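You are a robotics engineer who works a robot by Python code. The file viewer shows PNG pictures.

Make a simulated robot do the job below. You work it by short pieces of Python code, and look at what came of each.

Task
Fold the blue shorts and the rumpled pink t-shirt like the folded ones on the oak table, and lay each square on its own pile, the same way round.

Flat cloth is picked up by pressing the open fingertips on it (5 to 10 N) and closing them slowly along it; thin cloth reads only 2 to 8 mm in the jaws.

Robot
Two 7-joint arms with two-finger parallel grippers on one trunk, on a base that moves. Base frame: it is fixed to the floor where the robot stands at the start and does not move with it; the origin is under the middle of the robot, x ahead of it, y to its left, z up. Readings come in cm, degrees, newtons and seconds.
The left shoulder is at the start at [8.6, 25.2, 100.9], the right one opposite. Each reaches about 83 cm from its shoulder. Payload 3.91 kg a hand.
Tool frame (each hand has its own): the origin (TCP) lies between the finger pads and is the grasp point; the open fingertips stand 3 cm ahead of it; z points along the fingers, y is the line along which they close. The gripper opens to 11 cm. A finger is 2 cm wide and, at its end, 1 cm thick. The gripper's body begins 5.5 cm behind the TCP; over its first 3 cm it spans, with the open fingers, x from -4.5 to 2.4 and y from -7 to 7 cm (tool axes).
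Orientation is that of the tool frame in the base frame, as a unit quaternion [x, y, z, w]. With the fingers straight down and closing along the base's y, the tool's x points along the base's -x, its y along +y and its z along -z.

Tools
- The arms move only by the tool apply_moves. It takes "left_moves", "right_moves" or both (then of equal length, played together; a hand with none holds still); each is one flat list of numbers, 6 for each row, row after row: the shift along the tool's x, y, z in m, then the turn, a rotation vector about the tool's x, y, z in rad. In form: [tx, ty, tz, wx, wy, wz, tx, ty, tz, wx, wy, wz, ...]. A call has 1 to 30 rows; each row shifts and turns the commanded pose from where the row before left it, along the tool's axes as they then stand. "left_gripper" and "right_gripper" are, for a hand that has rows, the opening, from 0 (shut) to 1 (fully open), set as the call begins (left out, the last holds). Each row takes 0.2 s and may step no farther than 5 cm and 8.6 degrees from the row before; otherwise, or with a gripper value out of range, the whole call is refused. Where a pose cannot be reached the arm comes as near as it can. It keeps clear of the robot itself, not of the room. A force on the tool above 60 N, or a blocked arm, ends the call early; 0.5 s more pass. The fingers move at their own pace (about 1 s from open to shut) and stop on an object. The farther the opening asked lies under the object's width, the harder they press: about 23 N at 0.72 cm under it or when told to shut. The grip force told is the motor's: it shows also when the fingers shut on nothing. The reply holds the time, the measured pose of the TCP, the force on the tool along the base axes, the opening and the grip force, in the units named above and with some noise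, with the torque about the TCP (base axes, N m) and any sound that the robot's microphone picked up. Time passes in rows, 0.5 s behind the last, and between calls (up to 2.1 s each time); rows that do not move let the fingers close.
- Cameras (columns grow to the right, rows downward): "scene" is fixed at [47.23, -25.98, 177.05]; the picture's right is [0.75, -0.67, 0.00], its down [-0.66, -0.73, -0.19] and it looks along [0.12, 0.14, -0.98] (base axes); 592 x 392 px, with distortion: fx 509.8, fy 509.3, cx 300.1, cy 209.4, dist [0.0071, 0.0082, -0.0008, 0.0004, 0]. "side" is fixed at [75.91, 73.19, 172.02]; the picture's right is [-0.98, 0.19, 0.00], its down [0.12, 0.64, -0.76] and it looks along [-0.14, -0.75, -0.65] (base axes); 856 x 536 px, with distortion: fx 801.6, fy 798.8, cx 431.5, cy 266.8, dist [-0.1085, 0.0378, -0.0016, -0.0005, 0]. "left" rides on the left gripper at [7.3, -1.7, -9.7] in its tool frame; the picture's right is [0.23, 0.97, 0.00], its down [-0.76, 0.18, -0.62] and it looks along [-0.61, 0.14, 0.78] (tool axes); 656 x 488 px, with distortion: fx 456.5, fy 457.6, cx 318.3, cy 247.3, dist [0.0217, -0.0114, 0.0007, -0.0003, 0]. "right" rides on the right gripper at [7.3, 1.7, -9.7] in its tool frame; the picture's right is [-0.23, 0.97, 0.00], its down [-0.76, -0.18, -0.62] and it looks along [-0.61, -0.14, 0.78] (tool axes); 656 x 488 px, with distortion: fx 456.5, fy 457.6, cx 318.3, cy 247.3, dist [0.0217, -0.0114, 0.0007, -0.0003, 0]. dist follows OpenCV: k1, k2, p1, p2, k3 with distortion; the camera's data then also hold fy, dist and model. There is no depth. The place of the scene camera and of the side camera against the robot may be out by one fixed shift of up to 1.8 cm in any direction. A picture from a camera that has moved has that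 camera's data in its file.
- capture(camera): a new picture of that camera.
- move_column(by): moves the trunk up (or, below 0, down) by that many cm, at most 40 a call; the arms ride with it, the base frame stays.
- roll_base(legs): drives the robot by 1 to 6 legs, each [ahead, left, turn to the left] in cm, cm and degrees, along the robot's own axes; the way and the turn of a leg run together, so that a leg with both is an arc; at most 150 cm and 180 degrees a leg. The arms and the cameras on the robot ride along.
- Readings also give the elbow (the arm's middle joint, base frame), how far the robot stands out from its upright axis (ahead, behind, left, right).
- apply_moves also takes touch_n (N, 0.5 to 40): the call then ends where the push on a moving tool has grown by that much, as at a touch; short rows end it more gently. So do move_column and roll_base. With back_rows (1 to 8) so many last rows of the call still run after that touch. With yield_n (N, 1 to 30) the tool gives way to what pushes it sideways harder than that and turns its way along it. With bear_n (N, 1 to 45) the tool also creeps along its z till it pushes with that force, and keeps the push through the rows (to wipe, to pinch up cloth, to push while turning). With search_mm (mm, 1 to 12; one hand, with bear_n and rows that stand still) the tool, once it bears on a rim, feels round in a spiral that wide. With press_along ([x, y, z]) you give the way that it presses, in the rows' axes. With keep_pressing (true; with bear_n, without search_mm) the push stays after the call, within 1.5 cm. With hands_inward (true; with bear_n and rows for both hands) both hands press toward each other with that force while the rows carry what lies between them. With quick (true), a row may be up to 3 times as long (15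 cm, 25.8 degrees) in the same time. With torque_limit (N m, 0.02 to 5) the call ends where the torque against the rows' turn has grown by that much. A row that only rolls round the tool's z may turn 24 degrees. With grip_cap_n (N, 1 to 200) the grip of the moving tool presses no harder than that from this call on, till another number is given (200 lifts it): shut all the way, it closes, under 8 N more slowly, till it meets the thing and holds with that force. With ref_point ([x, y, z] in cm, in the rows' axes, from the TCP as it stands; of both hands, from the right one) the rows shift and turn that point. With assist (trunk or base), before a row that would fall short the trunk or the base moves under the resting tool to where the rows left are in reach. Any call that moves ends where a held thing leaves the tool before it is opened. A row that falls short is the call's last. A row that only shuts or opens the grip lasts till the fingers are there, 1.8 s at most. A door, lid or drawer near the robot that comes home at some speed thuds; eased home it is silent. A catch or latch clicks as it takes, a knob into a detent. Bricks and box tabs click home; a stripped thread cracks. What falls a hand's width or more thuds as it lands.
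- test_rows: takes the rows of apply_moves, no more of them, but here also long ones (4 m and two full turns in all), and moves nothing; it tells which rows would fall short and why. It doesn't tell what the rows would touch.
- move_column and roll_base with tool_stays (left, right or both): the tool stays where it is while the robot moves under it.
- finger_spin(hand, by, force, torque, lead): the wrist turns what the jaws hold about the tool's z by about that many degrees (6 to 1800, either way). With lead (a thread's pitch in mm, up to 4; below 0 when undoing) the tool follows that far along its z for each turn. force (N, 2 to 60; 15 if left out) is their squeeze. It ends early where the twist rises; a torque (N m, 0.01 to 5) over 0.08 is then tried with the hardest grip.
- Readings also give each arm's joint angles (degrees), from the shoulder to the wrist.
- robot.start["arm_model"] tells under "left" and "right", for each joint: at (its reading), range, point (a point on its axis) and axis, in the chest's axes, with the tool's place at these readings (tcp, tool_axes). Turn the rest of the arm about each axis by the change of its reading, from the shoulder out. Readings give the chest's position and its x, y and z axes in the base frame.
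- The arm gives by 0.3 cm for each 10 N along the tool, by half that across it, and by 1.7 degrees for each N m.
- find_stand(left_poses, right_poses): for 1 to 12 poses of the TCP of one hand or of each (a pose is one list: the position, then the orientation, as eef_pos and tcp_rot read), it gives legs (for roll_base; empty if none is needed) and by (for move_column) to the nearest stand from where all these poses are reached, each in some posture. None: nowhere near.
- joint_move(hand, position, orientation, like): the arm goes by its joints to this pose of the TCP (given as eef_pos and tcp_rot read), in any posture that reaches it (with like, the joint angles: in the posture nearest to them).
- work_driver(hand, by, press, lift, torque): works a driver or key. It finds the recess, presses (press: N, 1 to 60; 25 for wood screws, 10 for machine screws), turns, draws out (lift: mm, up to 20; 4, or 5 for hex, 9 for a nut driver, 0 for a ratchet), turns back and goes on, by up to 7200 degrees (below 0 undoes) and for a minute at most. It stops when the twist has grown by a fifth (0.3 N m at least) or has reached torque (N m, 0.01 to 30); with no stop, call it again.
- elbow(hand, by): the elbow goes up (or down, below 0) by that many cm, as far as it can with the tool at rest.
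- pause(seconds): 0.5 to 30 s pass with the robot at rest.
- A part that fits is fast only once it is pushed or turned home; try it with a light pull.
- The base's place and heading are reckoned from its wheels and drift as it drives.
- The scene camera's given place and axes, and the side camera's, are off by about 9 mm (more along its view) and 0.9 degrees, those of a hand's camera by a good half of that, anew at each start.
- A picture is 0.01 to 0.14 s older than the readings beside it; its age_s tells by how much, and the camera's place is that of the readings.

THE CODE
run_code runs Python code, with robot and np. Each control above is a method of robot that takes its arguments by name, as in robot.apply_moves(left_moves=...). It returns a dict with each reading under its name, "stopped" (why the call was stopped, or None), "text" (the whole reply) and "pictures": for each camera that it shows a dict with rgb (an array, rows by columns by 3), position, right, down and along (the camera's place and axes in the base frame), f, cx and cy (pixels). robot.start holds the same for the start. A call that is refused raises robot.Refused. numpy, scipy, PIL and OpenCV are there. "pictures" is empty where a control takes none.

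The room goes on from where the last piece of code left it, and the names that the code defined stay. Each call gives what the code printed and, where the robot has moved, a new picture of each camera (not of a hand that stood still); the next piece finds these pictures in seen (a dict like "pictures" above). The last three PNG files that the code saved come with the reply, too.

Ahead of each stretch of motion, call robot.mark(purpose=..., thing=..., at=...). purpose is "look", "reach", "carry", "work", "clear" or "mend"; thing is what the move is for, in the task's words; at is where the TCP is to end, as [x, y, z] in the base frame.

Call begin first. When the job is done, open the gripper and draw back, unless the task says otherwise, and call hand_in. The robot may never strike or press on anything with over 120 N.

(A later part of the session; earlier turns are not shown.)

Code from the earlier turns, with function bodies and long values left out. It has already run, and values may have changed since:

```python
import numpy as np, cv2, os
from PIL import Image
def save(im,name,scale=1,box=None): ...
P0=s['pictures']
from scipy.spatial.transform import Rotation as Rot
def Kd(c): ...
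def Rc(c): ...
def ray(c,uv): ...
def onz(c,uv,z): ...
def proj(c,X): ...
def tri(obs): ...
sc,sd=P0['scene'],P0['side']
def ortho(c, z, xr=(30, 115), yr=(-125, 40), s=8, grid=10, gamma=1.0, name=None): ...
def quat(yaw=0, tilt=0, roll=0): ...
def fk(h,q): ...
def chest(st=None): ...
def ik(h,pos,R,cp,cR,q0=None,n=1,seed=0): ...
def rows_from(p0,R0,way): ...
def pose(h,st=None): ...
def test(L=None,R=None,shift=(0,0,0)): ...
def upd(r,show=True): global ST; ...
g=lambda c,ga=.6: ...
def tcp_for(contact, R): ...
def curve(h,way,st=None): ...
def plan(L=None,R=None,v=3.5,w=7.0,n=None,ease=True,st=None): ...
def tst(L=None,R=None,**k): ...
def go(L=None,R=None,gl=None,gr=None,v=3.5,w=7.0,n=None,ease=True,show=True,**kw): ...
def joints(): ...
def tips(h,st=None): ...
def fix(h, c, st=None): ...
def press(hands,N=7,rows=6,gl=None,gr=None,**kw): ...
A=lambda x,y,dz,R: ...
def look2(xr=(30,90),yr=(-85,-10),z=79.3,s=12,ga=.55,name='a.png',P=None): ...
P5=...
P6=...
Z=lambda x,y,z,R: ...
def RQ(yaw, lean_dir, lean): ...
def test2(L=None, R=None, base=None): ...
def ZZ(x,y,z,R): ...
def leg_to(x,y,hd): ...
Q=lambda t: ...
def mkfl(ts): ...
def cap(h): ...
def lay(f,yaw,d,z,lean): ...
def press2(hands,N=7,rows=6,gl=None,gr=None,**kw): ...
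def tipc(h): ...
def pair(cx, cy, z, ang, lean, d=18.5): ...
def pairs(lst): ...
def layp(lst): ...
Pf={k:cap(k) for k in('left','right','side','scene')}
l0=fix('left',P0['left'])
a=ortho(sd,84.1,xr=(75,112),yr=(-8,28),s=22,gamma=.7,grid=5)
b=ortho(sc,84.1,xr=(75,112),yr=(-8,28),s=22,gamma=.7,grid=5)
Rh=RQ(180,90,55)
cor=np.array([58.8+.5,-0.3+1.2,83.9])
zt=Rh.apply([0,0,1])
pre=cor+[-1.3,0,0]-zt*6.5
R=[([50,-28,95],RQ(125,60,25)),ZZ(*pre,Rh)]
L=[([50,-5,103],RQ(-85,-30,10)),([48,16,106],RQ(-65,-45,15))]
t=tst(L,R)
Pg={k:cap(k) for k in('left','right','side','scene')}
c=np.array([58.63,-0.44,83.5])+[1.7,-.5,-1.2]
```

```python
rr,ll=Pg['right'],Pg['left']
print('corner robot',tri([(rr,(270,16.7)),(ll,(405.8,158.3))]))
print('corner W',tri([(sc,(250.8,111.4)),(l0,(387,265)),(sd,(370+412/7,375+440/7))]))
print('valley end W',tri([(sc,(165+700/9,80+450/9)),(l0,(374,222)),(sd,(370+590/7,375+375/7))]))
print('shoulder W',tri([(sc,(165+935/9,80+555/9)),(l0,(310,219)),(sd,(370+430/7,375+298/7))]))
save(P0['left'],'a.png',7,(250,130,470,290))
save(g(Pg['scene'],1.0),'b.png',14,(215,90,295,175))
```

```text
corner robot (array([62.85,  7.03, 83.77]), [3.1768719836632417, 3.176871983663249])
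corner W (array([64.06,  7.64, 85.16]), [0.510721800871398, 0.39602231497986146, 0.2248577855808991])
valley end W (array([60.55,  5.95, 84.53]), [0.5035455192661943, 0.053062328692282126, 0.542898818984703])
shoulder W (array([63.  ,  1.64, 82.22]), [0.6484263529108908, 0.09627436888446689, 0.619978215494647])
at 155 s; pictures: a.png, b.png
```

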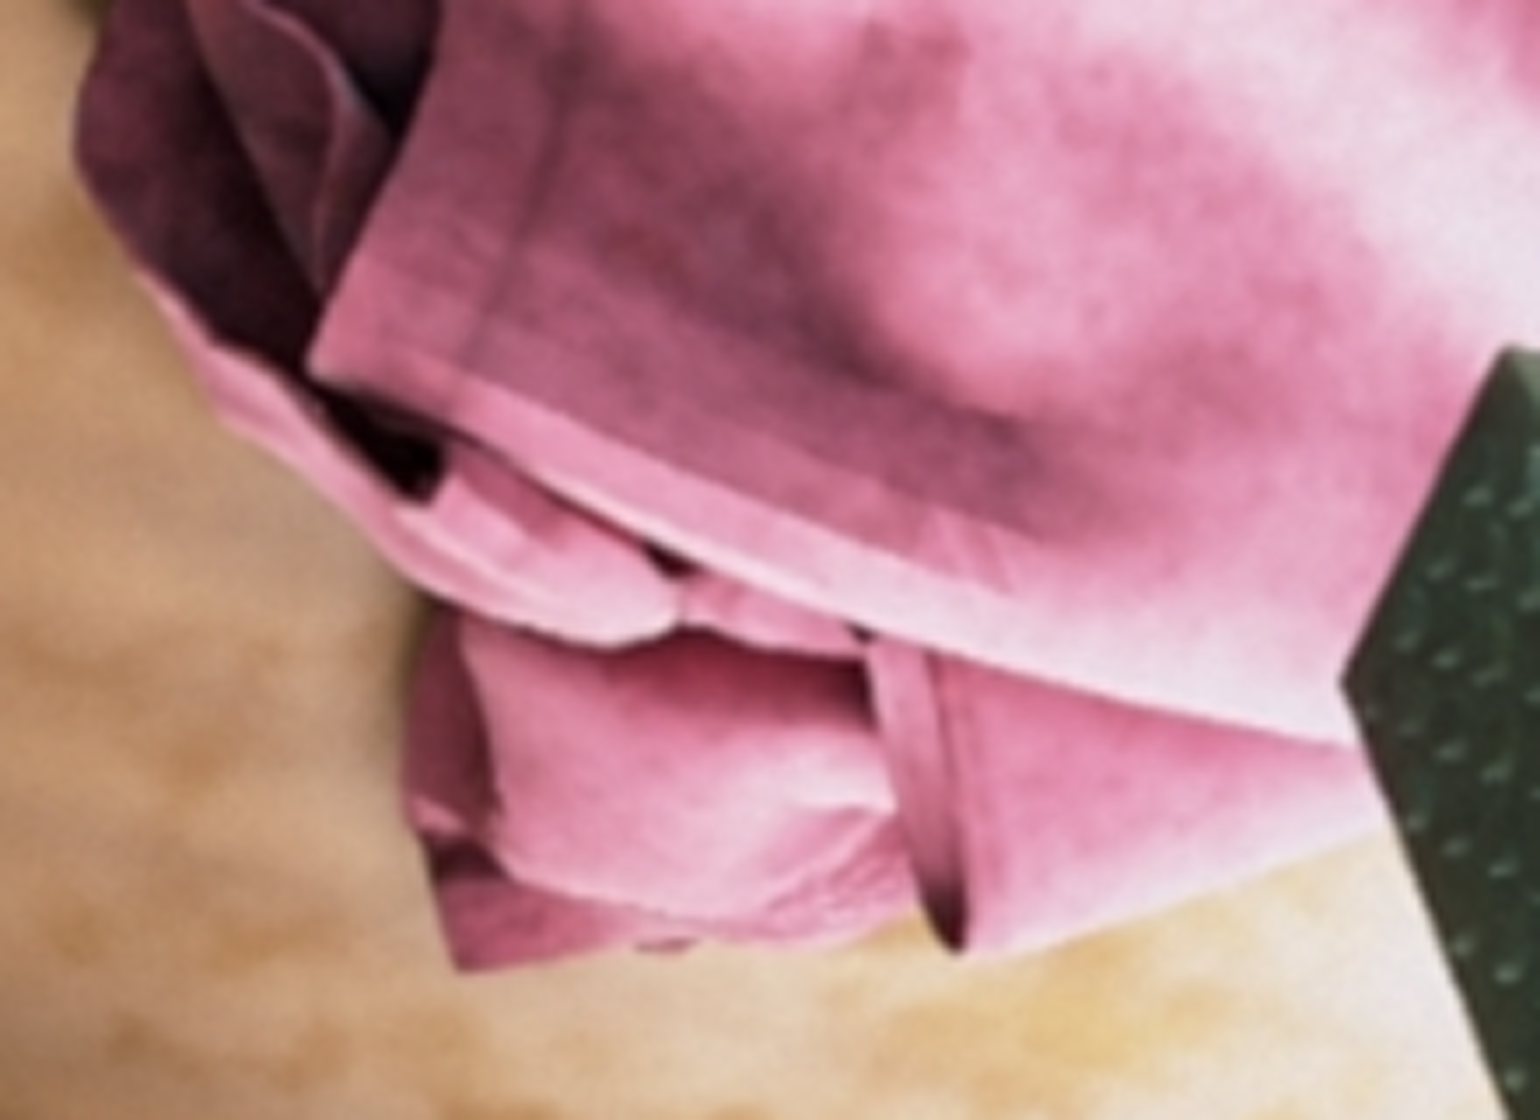

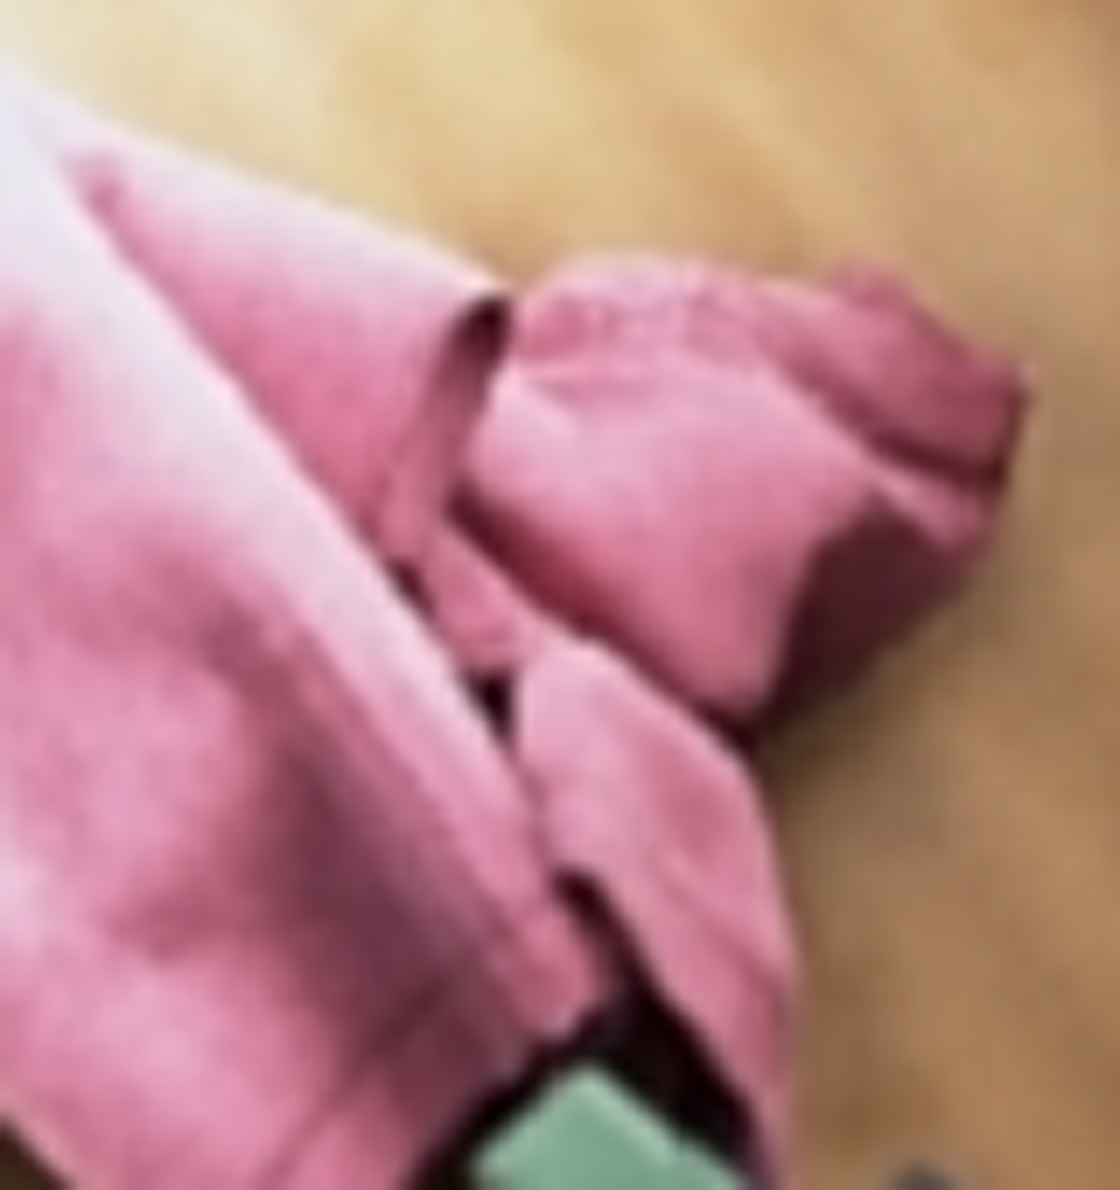

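```python
robot.mark(purpose='reach',thing='pink t-shirt (hem corner)',at=[63.6,6.5,86])
Rh=RQ(200,110,60);zt=Rh.apply([0,0,1])
tg=np.array([62.7,8.9,84.7])
print(test2(None,[ZZ(*(tg-7*zt),Rh),ZZ(*tg,Rh)],(18.5,-10,-0.8)))
r=upd(robot.roll_base(legs=[leg_to(18.5,-10,-0.8)],tool_stays='both'))
w=[ZZ(*(tg-6.5*zt),Rh)];t=tst(None,w+[ZZ(*tg,Rh)],v=2);print(t)
if 'short' not in t: go(None,w,v=2.5,gr=3)
joints()
Ph={k:cap(k) for k in('left','right','side','scene')}
save(g(Ph['right'],.8),'a.png',4,(120,0,520,260));save(Ph['left'],'b.png',5,(200,0,500,240))
print(proj(Ph['right'],[65.2,7.7,85]),proj(Ph['left'],[65.2,7.7,85]))
```

```text
right hand would fall short: row 2 (row 2: joint 7 at its end (1 is at the shoulder); short by 0.4 cm and 0.0 degrees; another posture of the arm reaches the last pose; with assist the robot looks for a place from which the rows are in reach)
t 157.1 L [48.08, 15.96, 106.0] F[0.6, 0.6, -0.2] gap 4.96 g 0.1 | R [58.15, -6.97, 89.3] F[0.2, -1.5, -0.8] gap 3.5 g 0.0 | stopped: None
    ['stops so far: 1', 'cut short: leg 1']
11 rows: right hand would fall short: row 7, 8, 9, 10 (row 7: joint 7 at its end (1 is at the shoulder); short by 1.3 cm and 2.0 degrees; the last pose is in reach with the trunk moved by -10.0 cm; with assist the robot looks for a place from which the rows are in reach)
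left [85.8, 83.7, -65.4, 142.1, 89.3, -80.5, -5.9] elbow [26.3, 44.11, 121.59]
right [83.6, 23.1, -100.6, 93.5, 101.8, -22.6, -130.7] elbow [47.7, -49.79, 110.31]
chest [17.09, -13.7, 123.12] base [16.27, -13.8, -0.8]
[167.07 -81.35] [397.92 160.02]
at 157 s; pictures: scene, side, a.png, b.png
```

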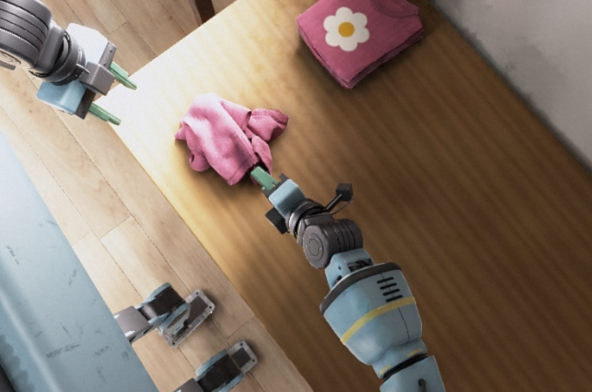

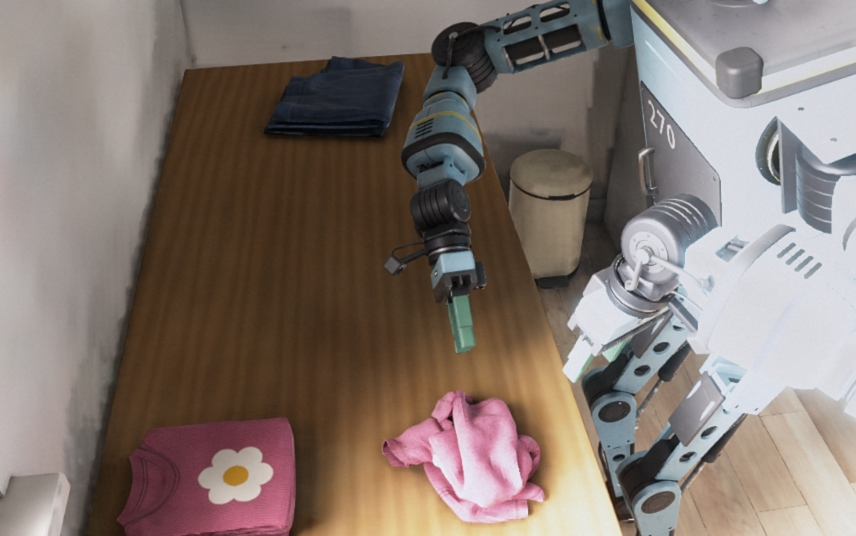

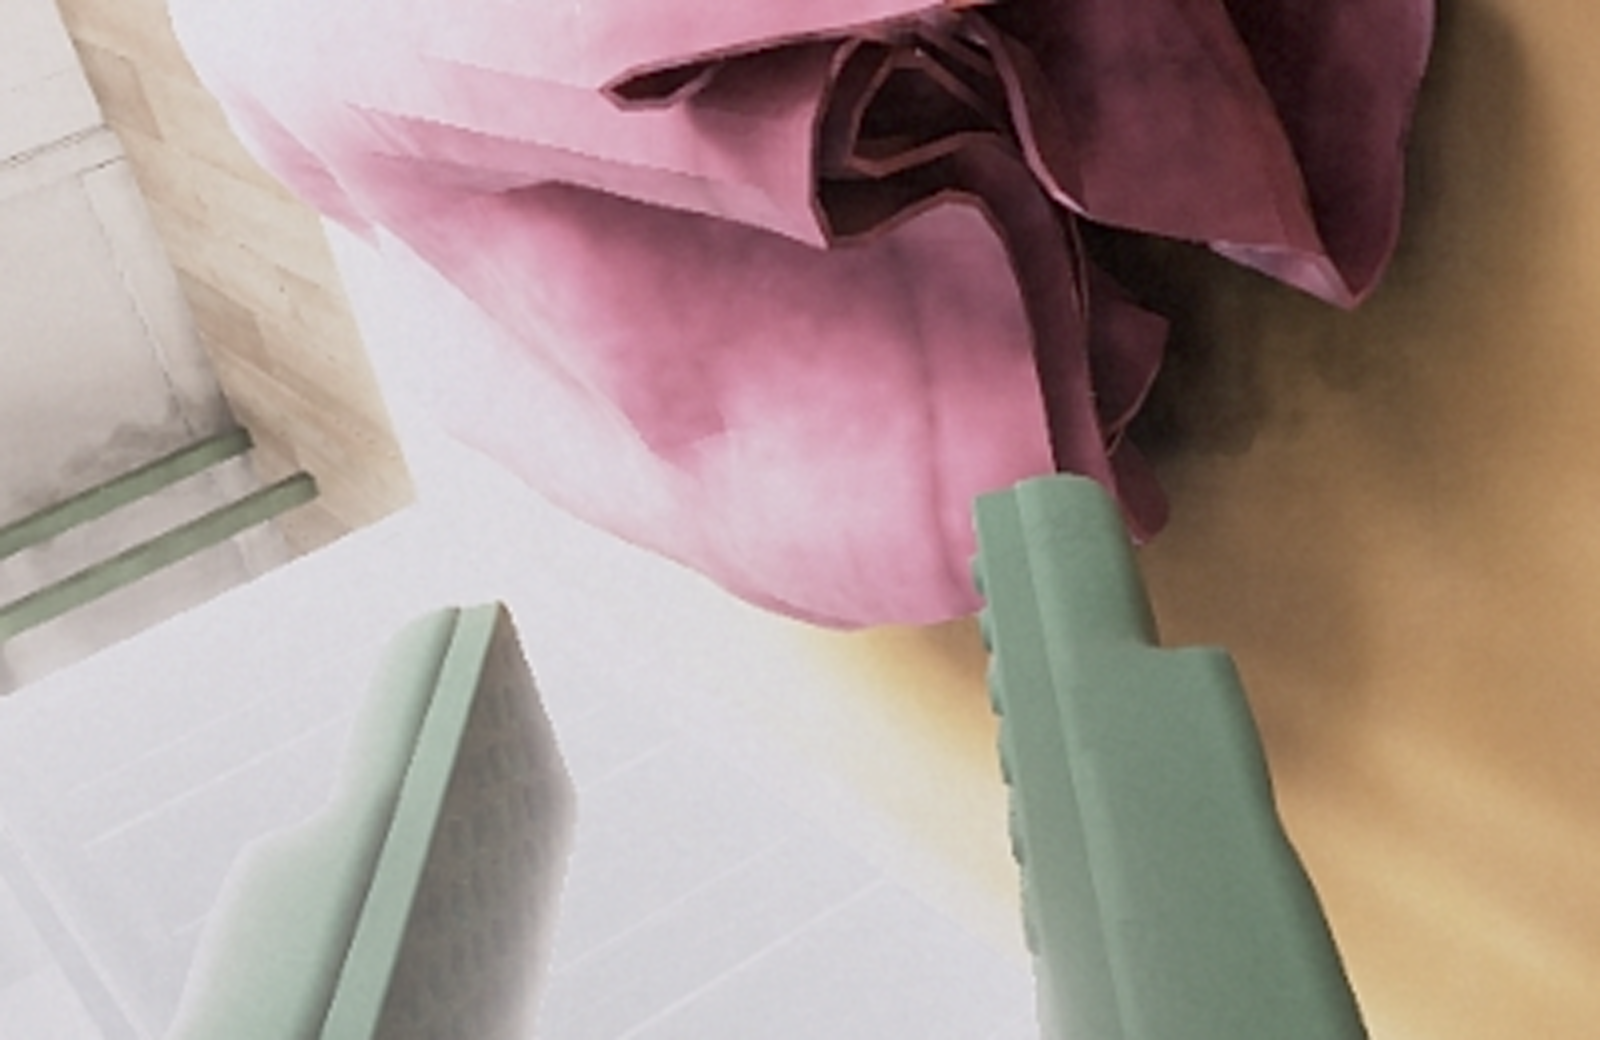

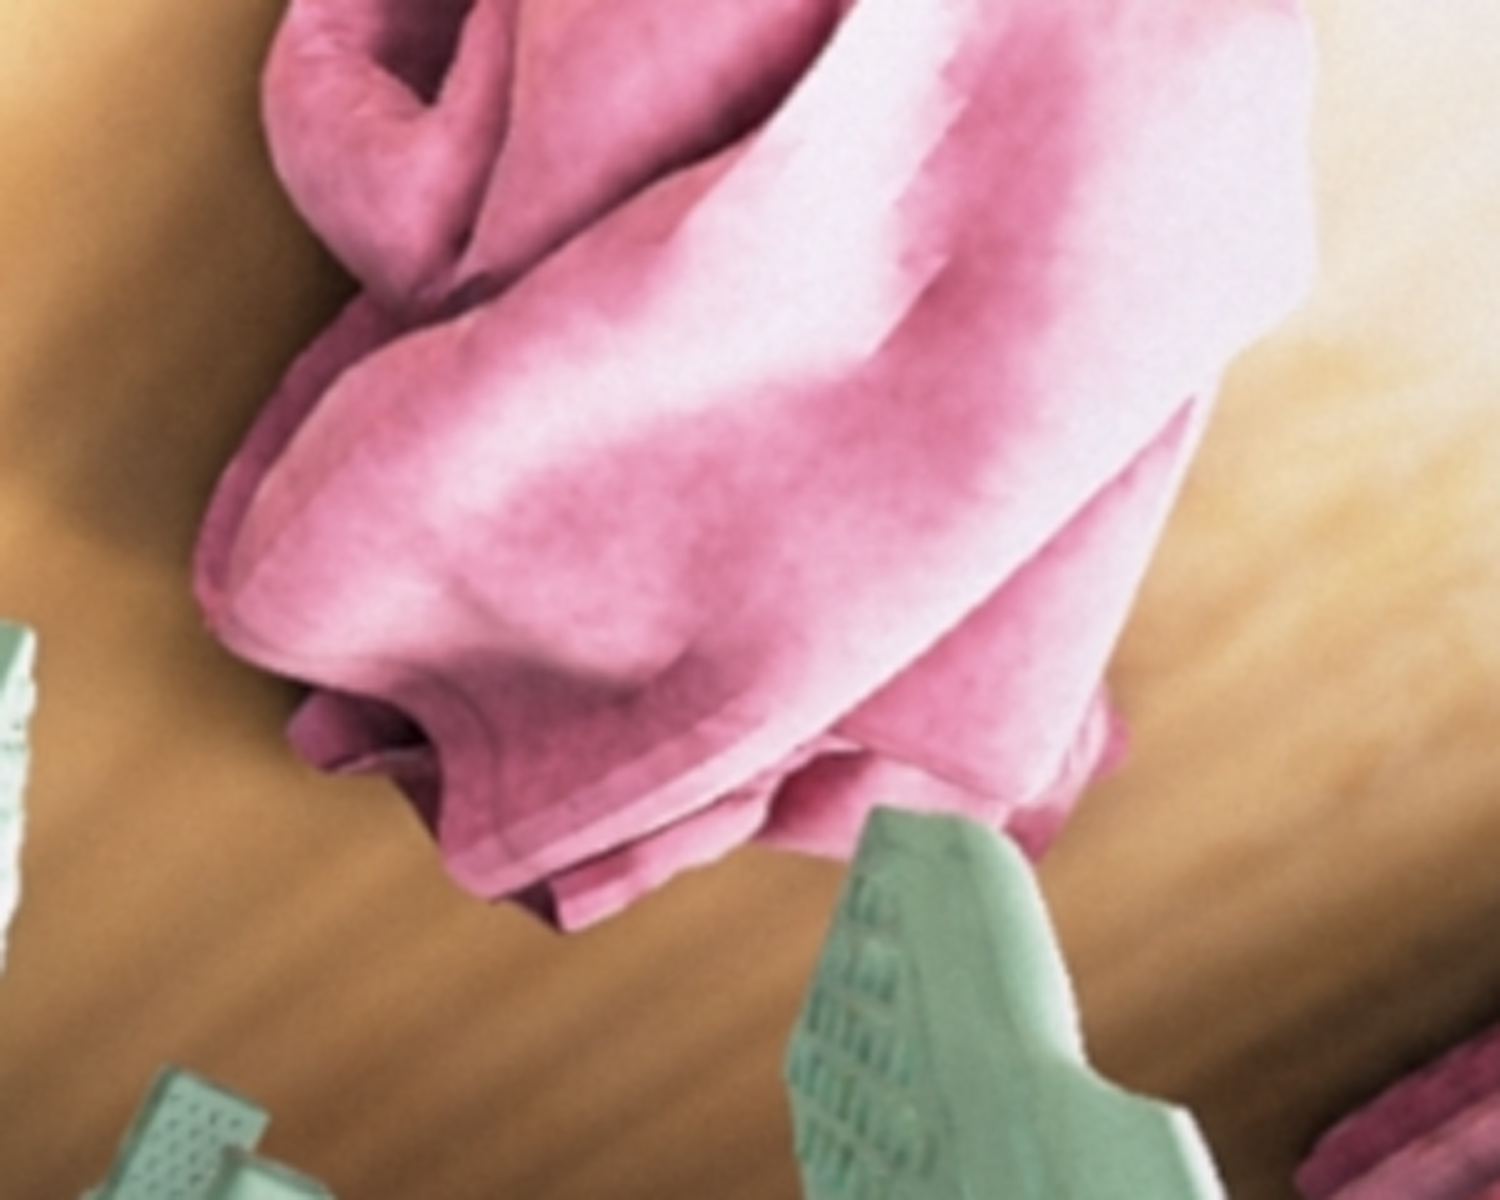

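```python
ok=None
for yw,ln in ((196,60),(192,60),(188,58),(184,58),(190,52),(180,55)):
    Rh=RQ(yw,yw-90,ln);zt=Rh.apply([0,0,1])
    w=[ZZ(*(tg-6*zt),Rh)];t=tst(None,w+[ZZ(*(tg+.5*zt),Rh)],v=2);print(yw,ln,t[:160])
    if 'short' not in t: ok=(yw,ln);break
if ok:
    go(None,w,v=2.5,gr=3);joints()
    Ph={k:cap(k) for k in('left','right','side','scene')}
    save(g(Ph['right'],.8),'a.png',4,(120,0,520,260));save(Ph['left'],'b.png',5,(200,0,500,240))
    print(proj(Ph['right'],[65.2,7.7,85]),proj(Ph['left'],[65.2,7.7,85]))
```

```text
196 60 11 rows: right hand would fall short: row 9, 10 (row 9: joint 7 at its end (1 is at the shoulder); short by 2.0 cm and 0.0 degrees; another posture of the arm r
192 60 11 rows: every row is in reach
t 158.8 L [48.05, 15.94, 106.01] F[0.7, 0.7, -0.1] gap 4.96 g 0.1 | R [64.33, 1.23, 89.19] F[0.5, -1.5, -0.5] gap 3.01 g 0.0 | stopped: None
    ["right joints allow a turn about the tool's z of: [350.0, 0.0]", 'stops so far: 1']
left [85.8, 83.7, -65.4, 142.1, 89.3, -80.5, -5.9] elbow [26.3, 44.11, 121.59]
right [74.6, 0.7, -80.3, 53.7, 119.9, -50.0, -168.6] elbow [47.49, -36.92, 106.0]
chest [17.04, -13.74, 123.12] base [16.26, -13.81, -0.8]
[316.01  48.35] [398.46 159.93]
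at 159 s; pictures: scene, right, side, a.png, b.png
```

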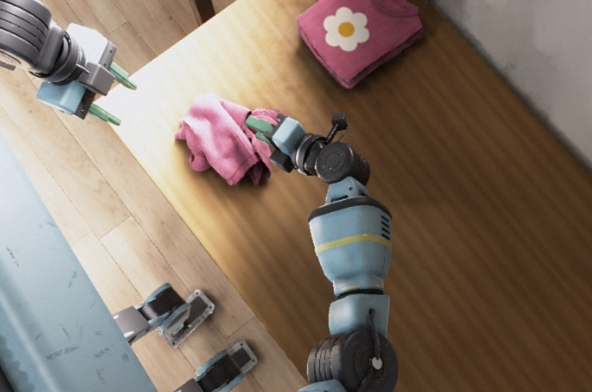

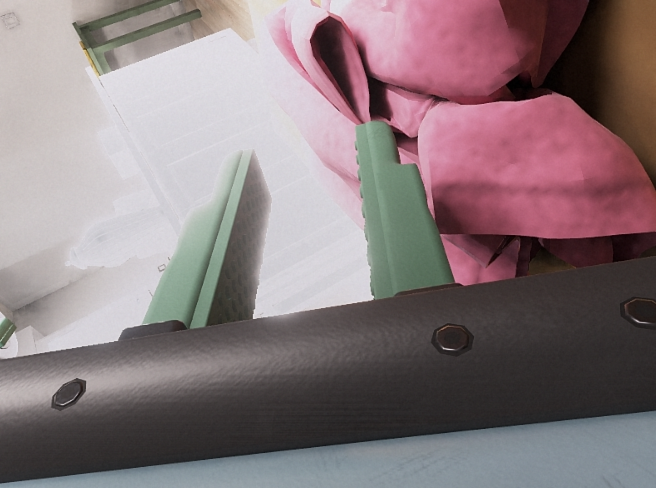

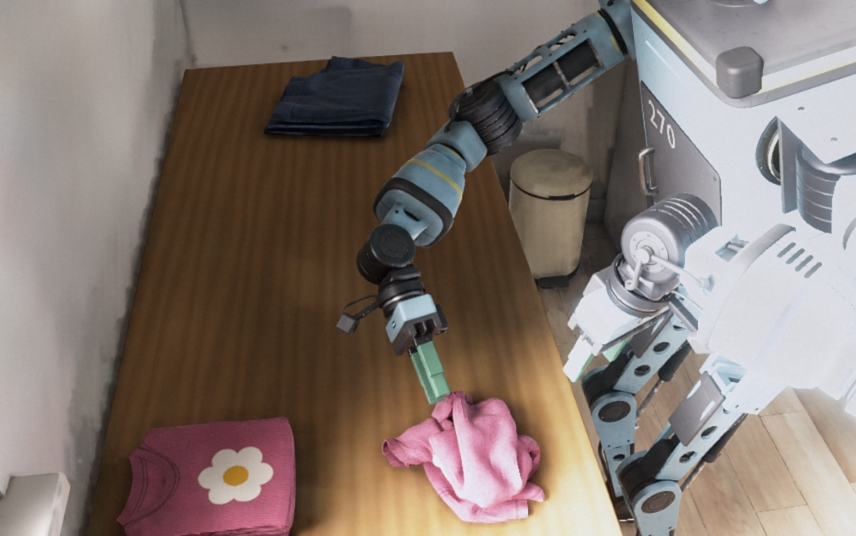

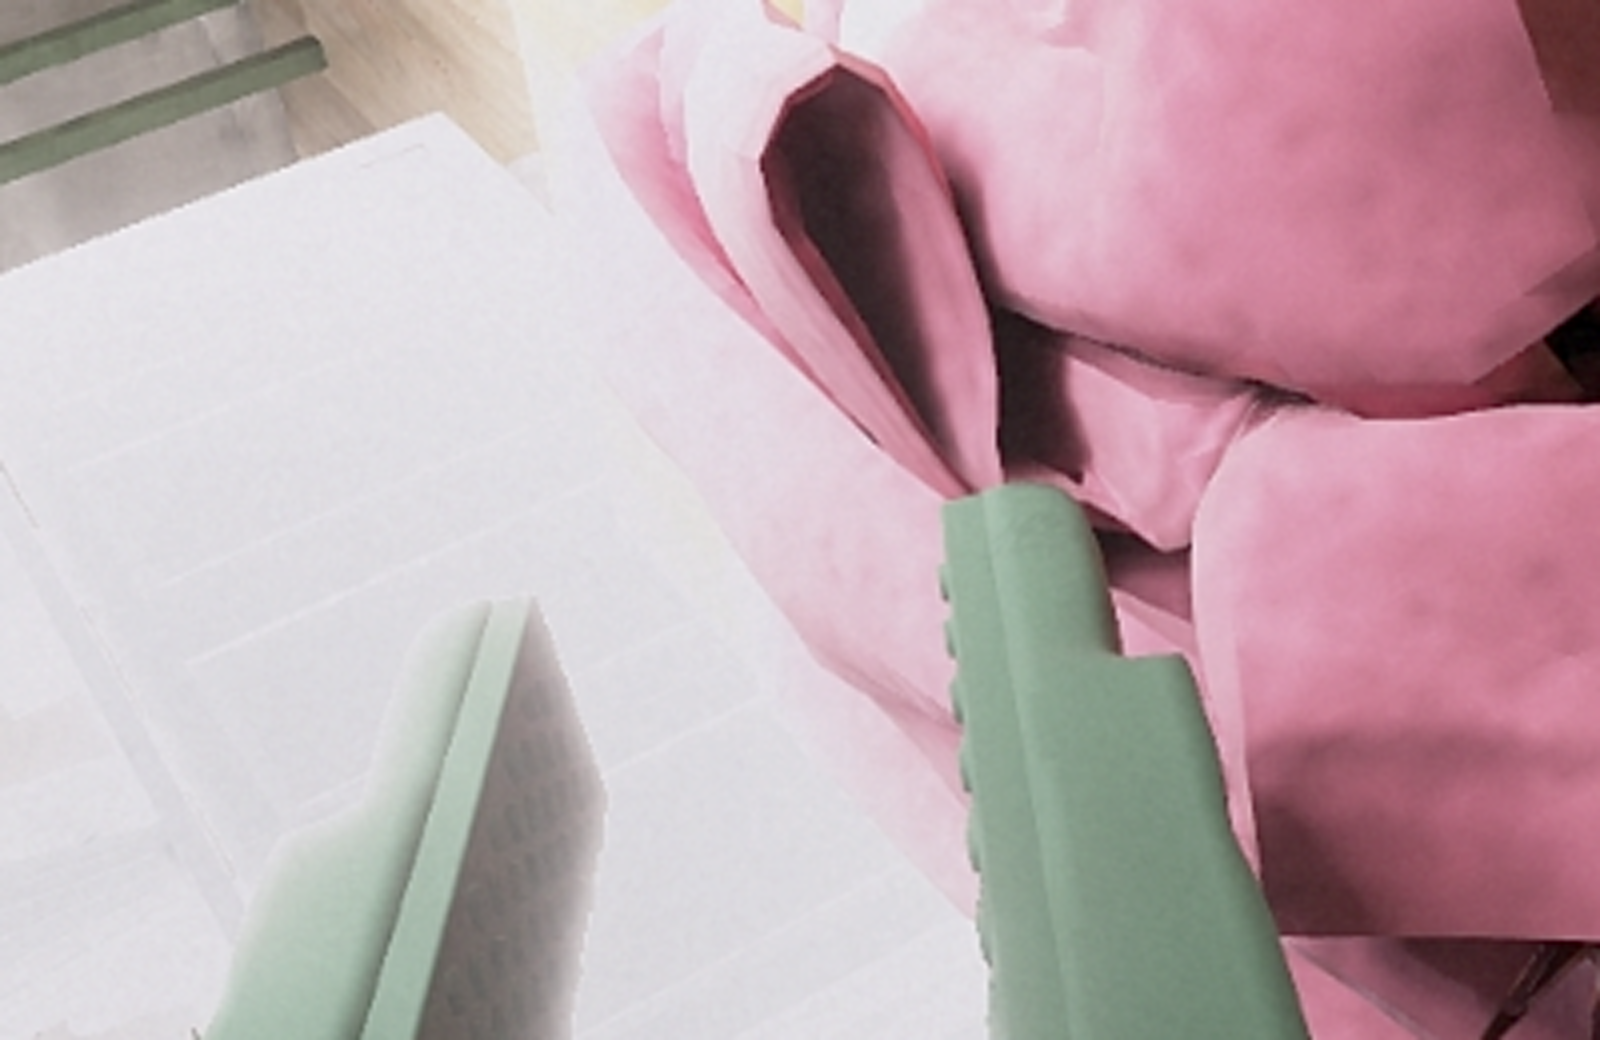

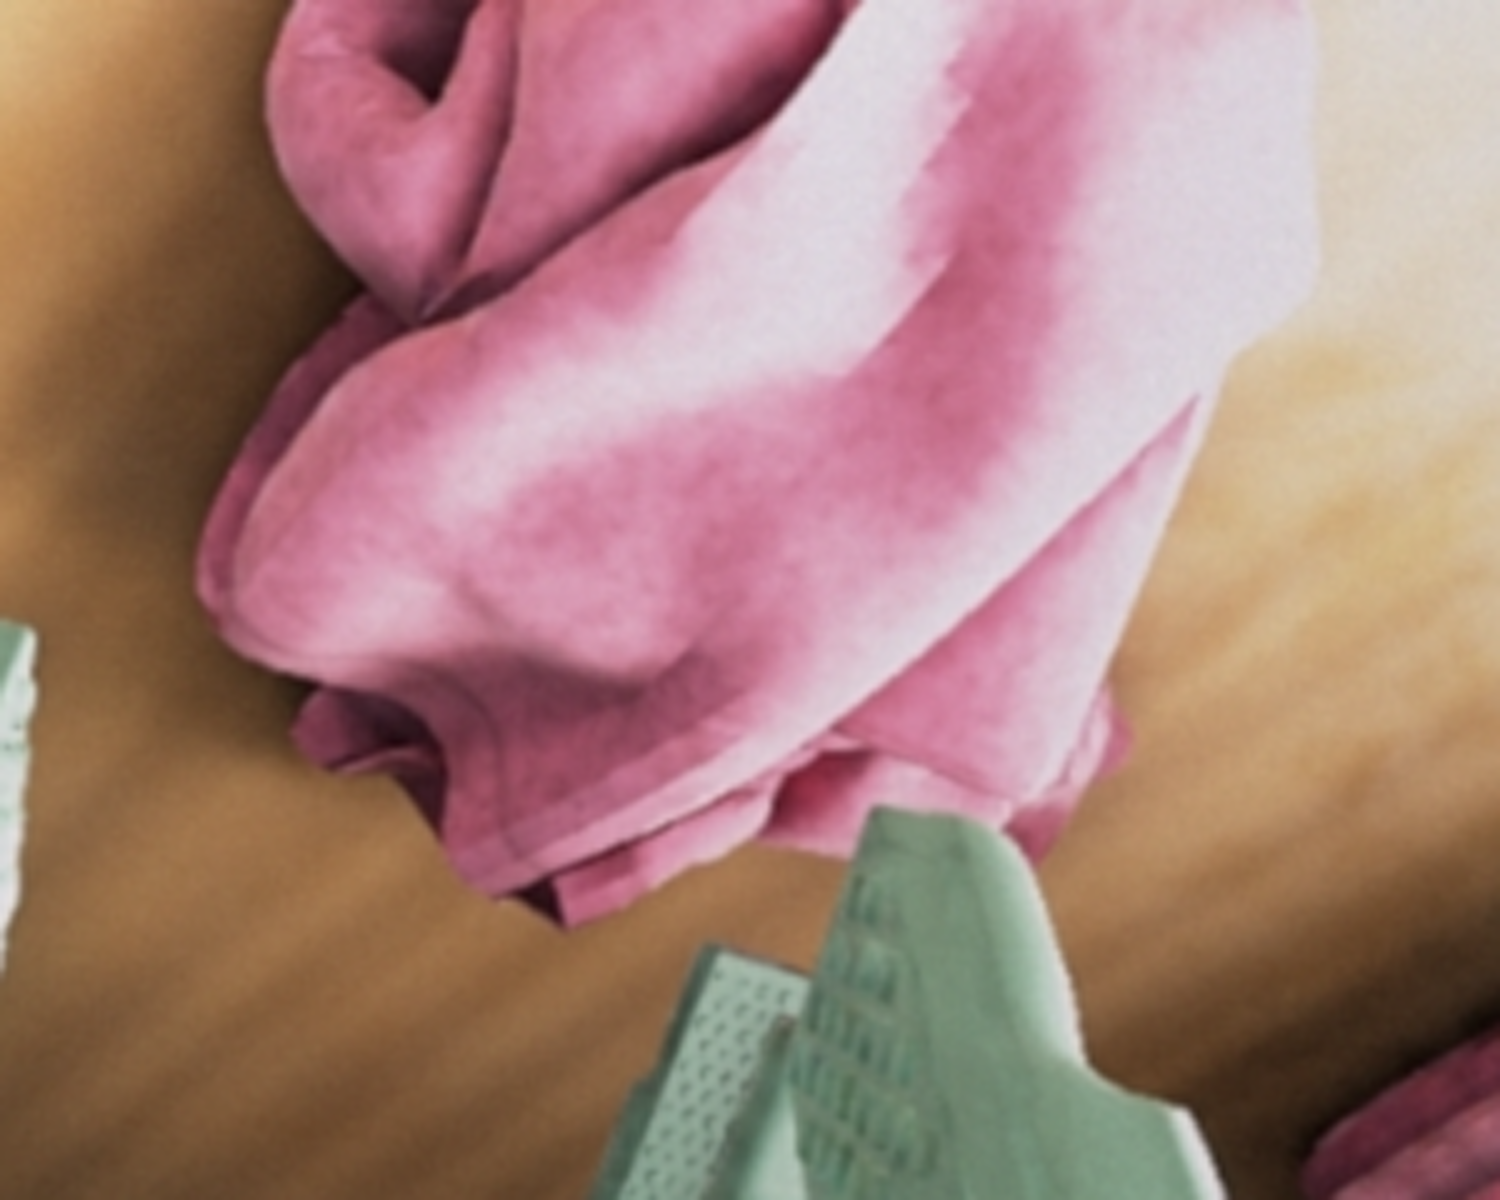

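```python
X,e=tri([(Ph['right'],(310,40)),(Ph['left'],(402,160))]);print(X,e)
p,R_=pose('right')
print('tool frame',R_.inv().apply(X-p))
hd=np.array([60.55,5.95,84.53])-[64.06,7.64,85.16];nrm=np.cross(hd,[0,0,1]);nrm/=np.linalg.norm(nrm)
for n_,uv in (('top corner',(310,40)),('apex',(329,17)),('low corner',(340,18)),('low side',(357,48)),('low mid',(368,85)),('top mid',(335,85)),('inner',(365,122)),('shoulder edge',(372,76))):
    v=ray(Ph['right'],uv)[0];c=Ph['right']['position'];t=((X-c)@nrm)/(v@nrm);Y=c+t*v
    print(n_,Y,R_.inv().apply(Y-p))
```

```text
[65.43  7.92 85.07] [0.02922445308544239, 0.02922445308544816]
tool frame [2.49 0.45 7.52]
top corner [65.45  7.93 85.08] [2.51 0.43 7.52]
apex [65.87  8.13 84.09] [2.97 1.24 8.11]
low corner [65.72  8.06 83.68] [2.81 1.61 8.28]
low side [64.67  7.56 83.35] [1.68 2.03 8.2 ]
low mid [63.42  6.95 83.34] [0.33 2.21 7.93]
top mid [63.87  7.17 84.68] [0.81 0.99 7.36]
inner [62.29  6.41 83.93] [-0.89  1.85  7.38]
shoulder edge [63.64  7.06 83.06] [0.56 2.42 8.11]
at 159 s; pictures: none, as the robot has not moved
```

```python
p,R_=pose('right')
w=[(p+R_.apply([0.4,1.0,3.2]),R_),(p+R_.apply([0.4,1.0,5.0]),R_),(p+R_.apply([0.3,0.0,7.0]),R_)]
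t=tst(None,w,v=1.3);print(t)
if 'short' not in t: go(None,w,v=1.3)
Ph={k:cap(k) for k in('left','right','side','scene')}
save(g(Ph['right'],.9),'a.png',4,(120,40,520,300));save(Ph['left'],'b.png',5,(200,0,500,240))
```

```text
8 rows: right hand would fall short: row 6 (row 6: joint 7 at its end (1 is at the shoulder); short by 0.8 cm and 0.0 degrees; another posture of the arm reaches the last pose; with assist the robot looks for a place from which the rows are in reach)
at 159 s; pictures: scene, side, a.png, b.png
```

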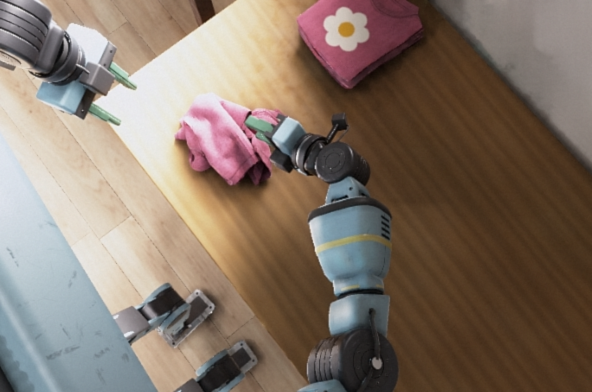

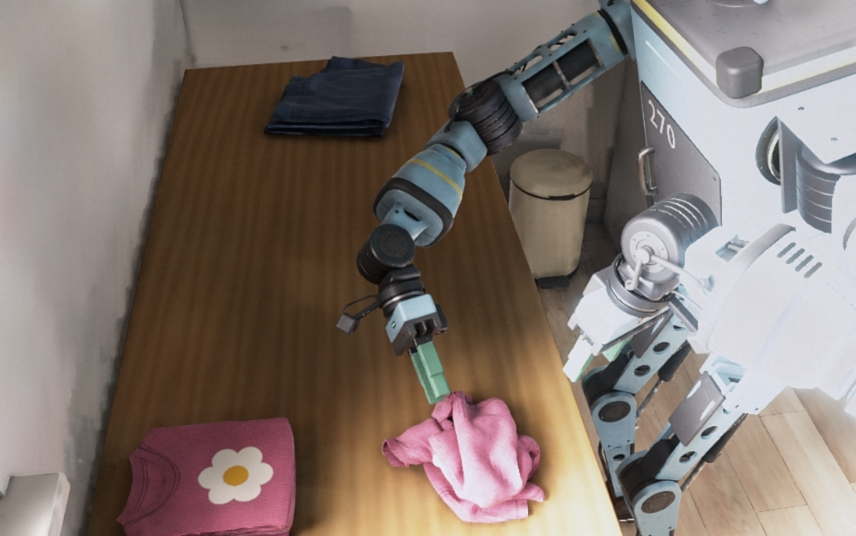

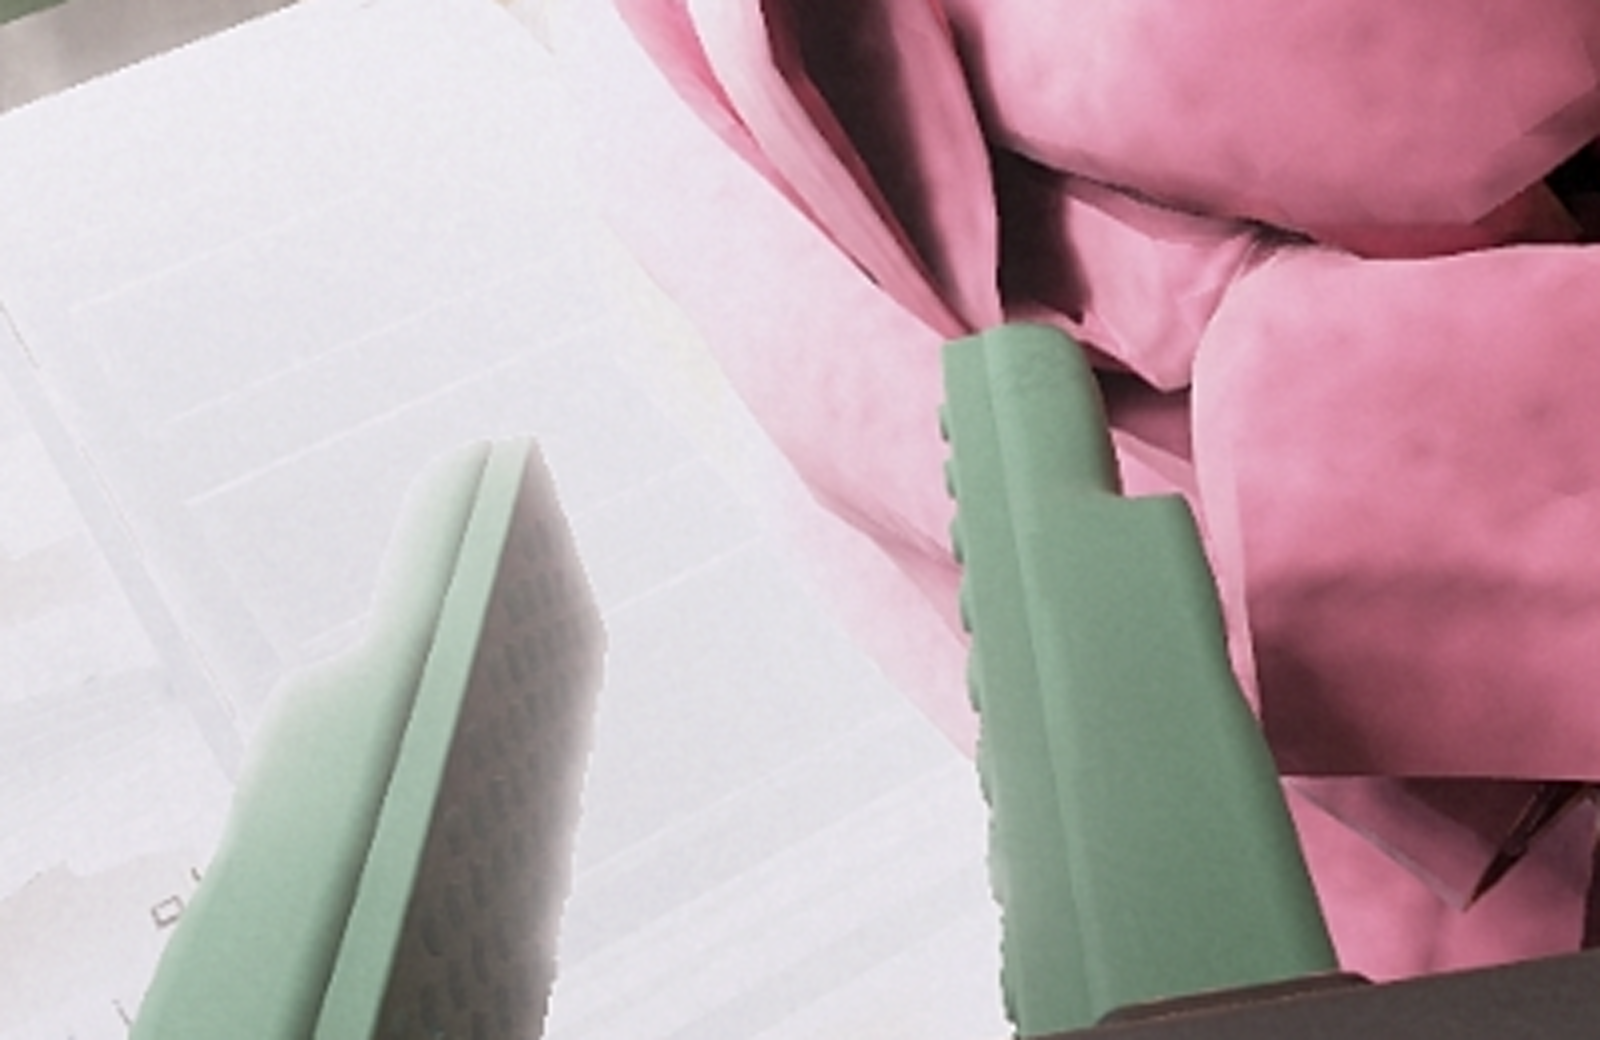

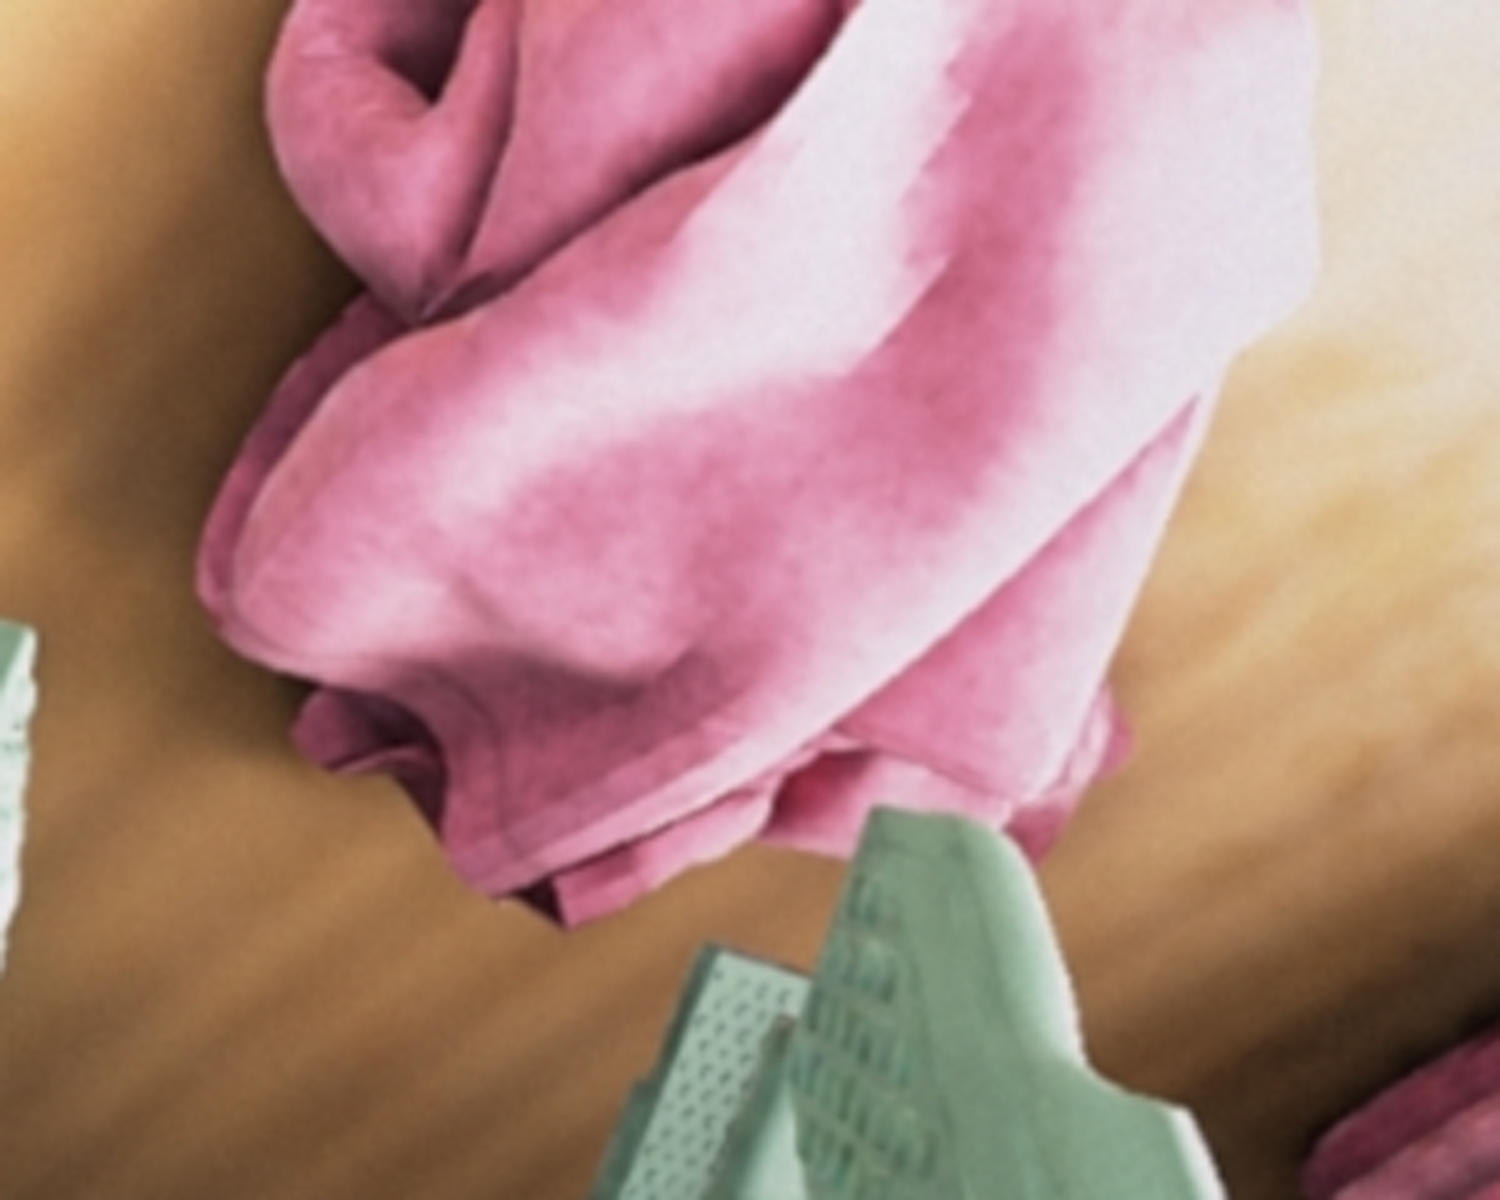

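```python
p,R_=pose('right');R2=R_*Rot.from_euler('z',6,degrees=True)
w=[(p+R_.apply([0.4,1.0,3.2]),R2),(p+R_.apply([0.4,1.05,5.0]),R2),(p+R_.apply([0.3,0.05,7.0]),R2)]
t=tst(None,w,v=1.3);print(t)
if 'short' not in t: go(None,w,v=1.3)
Ph={k:cap(k) for k in('left','right','side','scene')}
save(g(Ph['right'],.9),'a.png',4,(120,40,520,300))
```

```text
8 rows: every row is in reach
t 160.9 L [48.04, 15.94, 106.01] F[0.3, 0.5, 0.1] gap 4.96 g 0.1 | R [63.35, 7.16, 85.68] F[0.7, -1.7, -0.1] gap 3.01 g 0.0 | stopped: None
    ["right joints allow a turn about the tool's z of: [350.0, 0.0]", 'stops so far: 1']
at 162 s; pictures: scene, right, side, a.png
```

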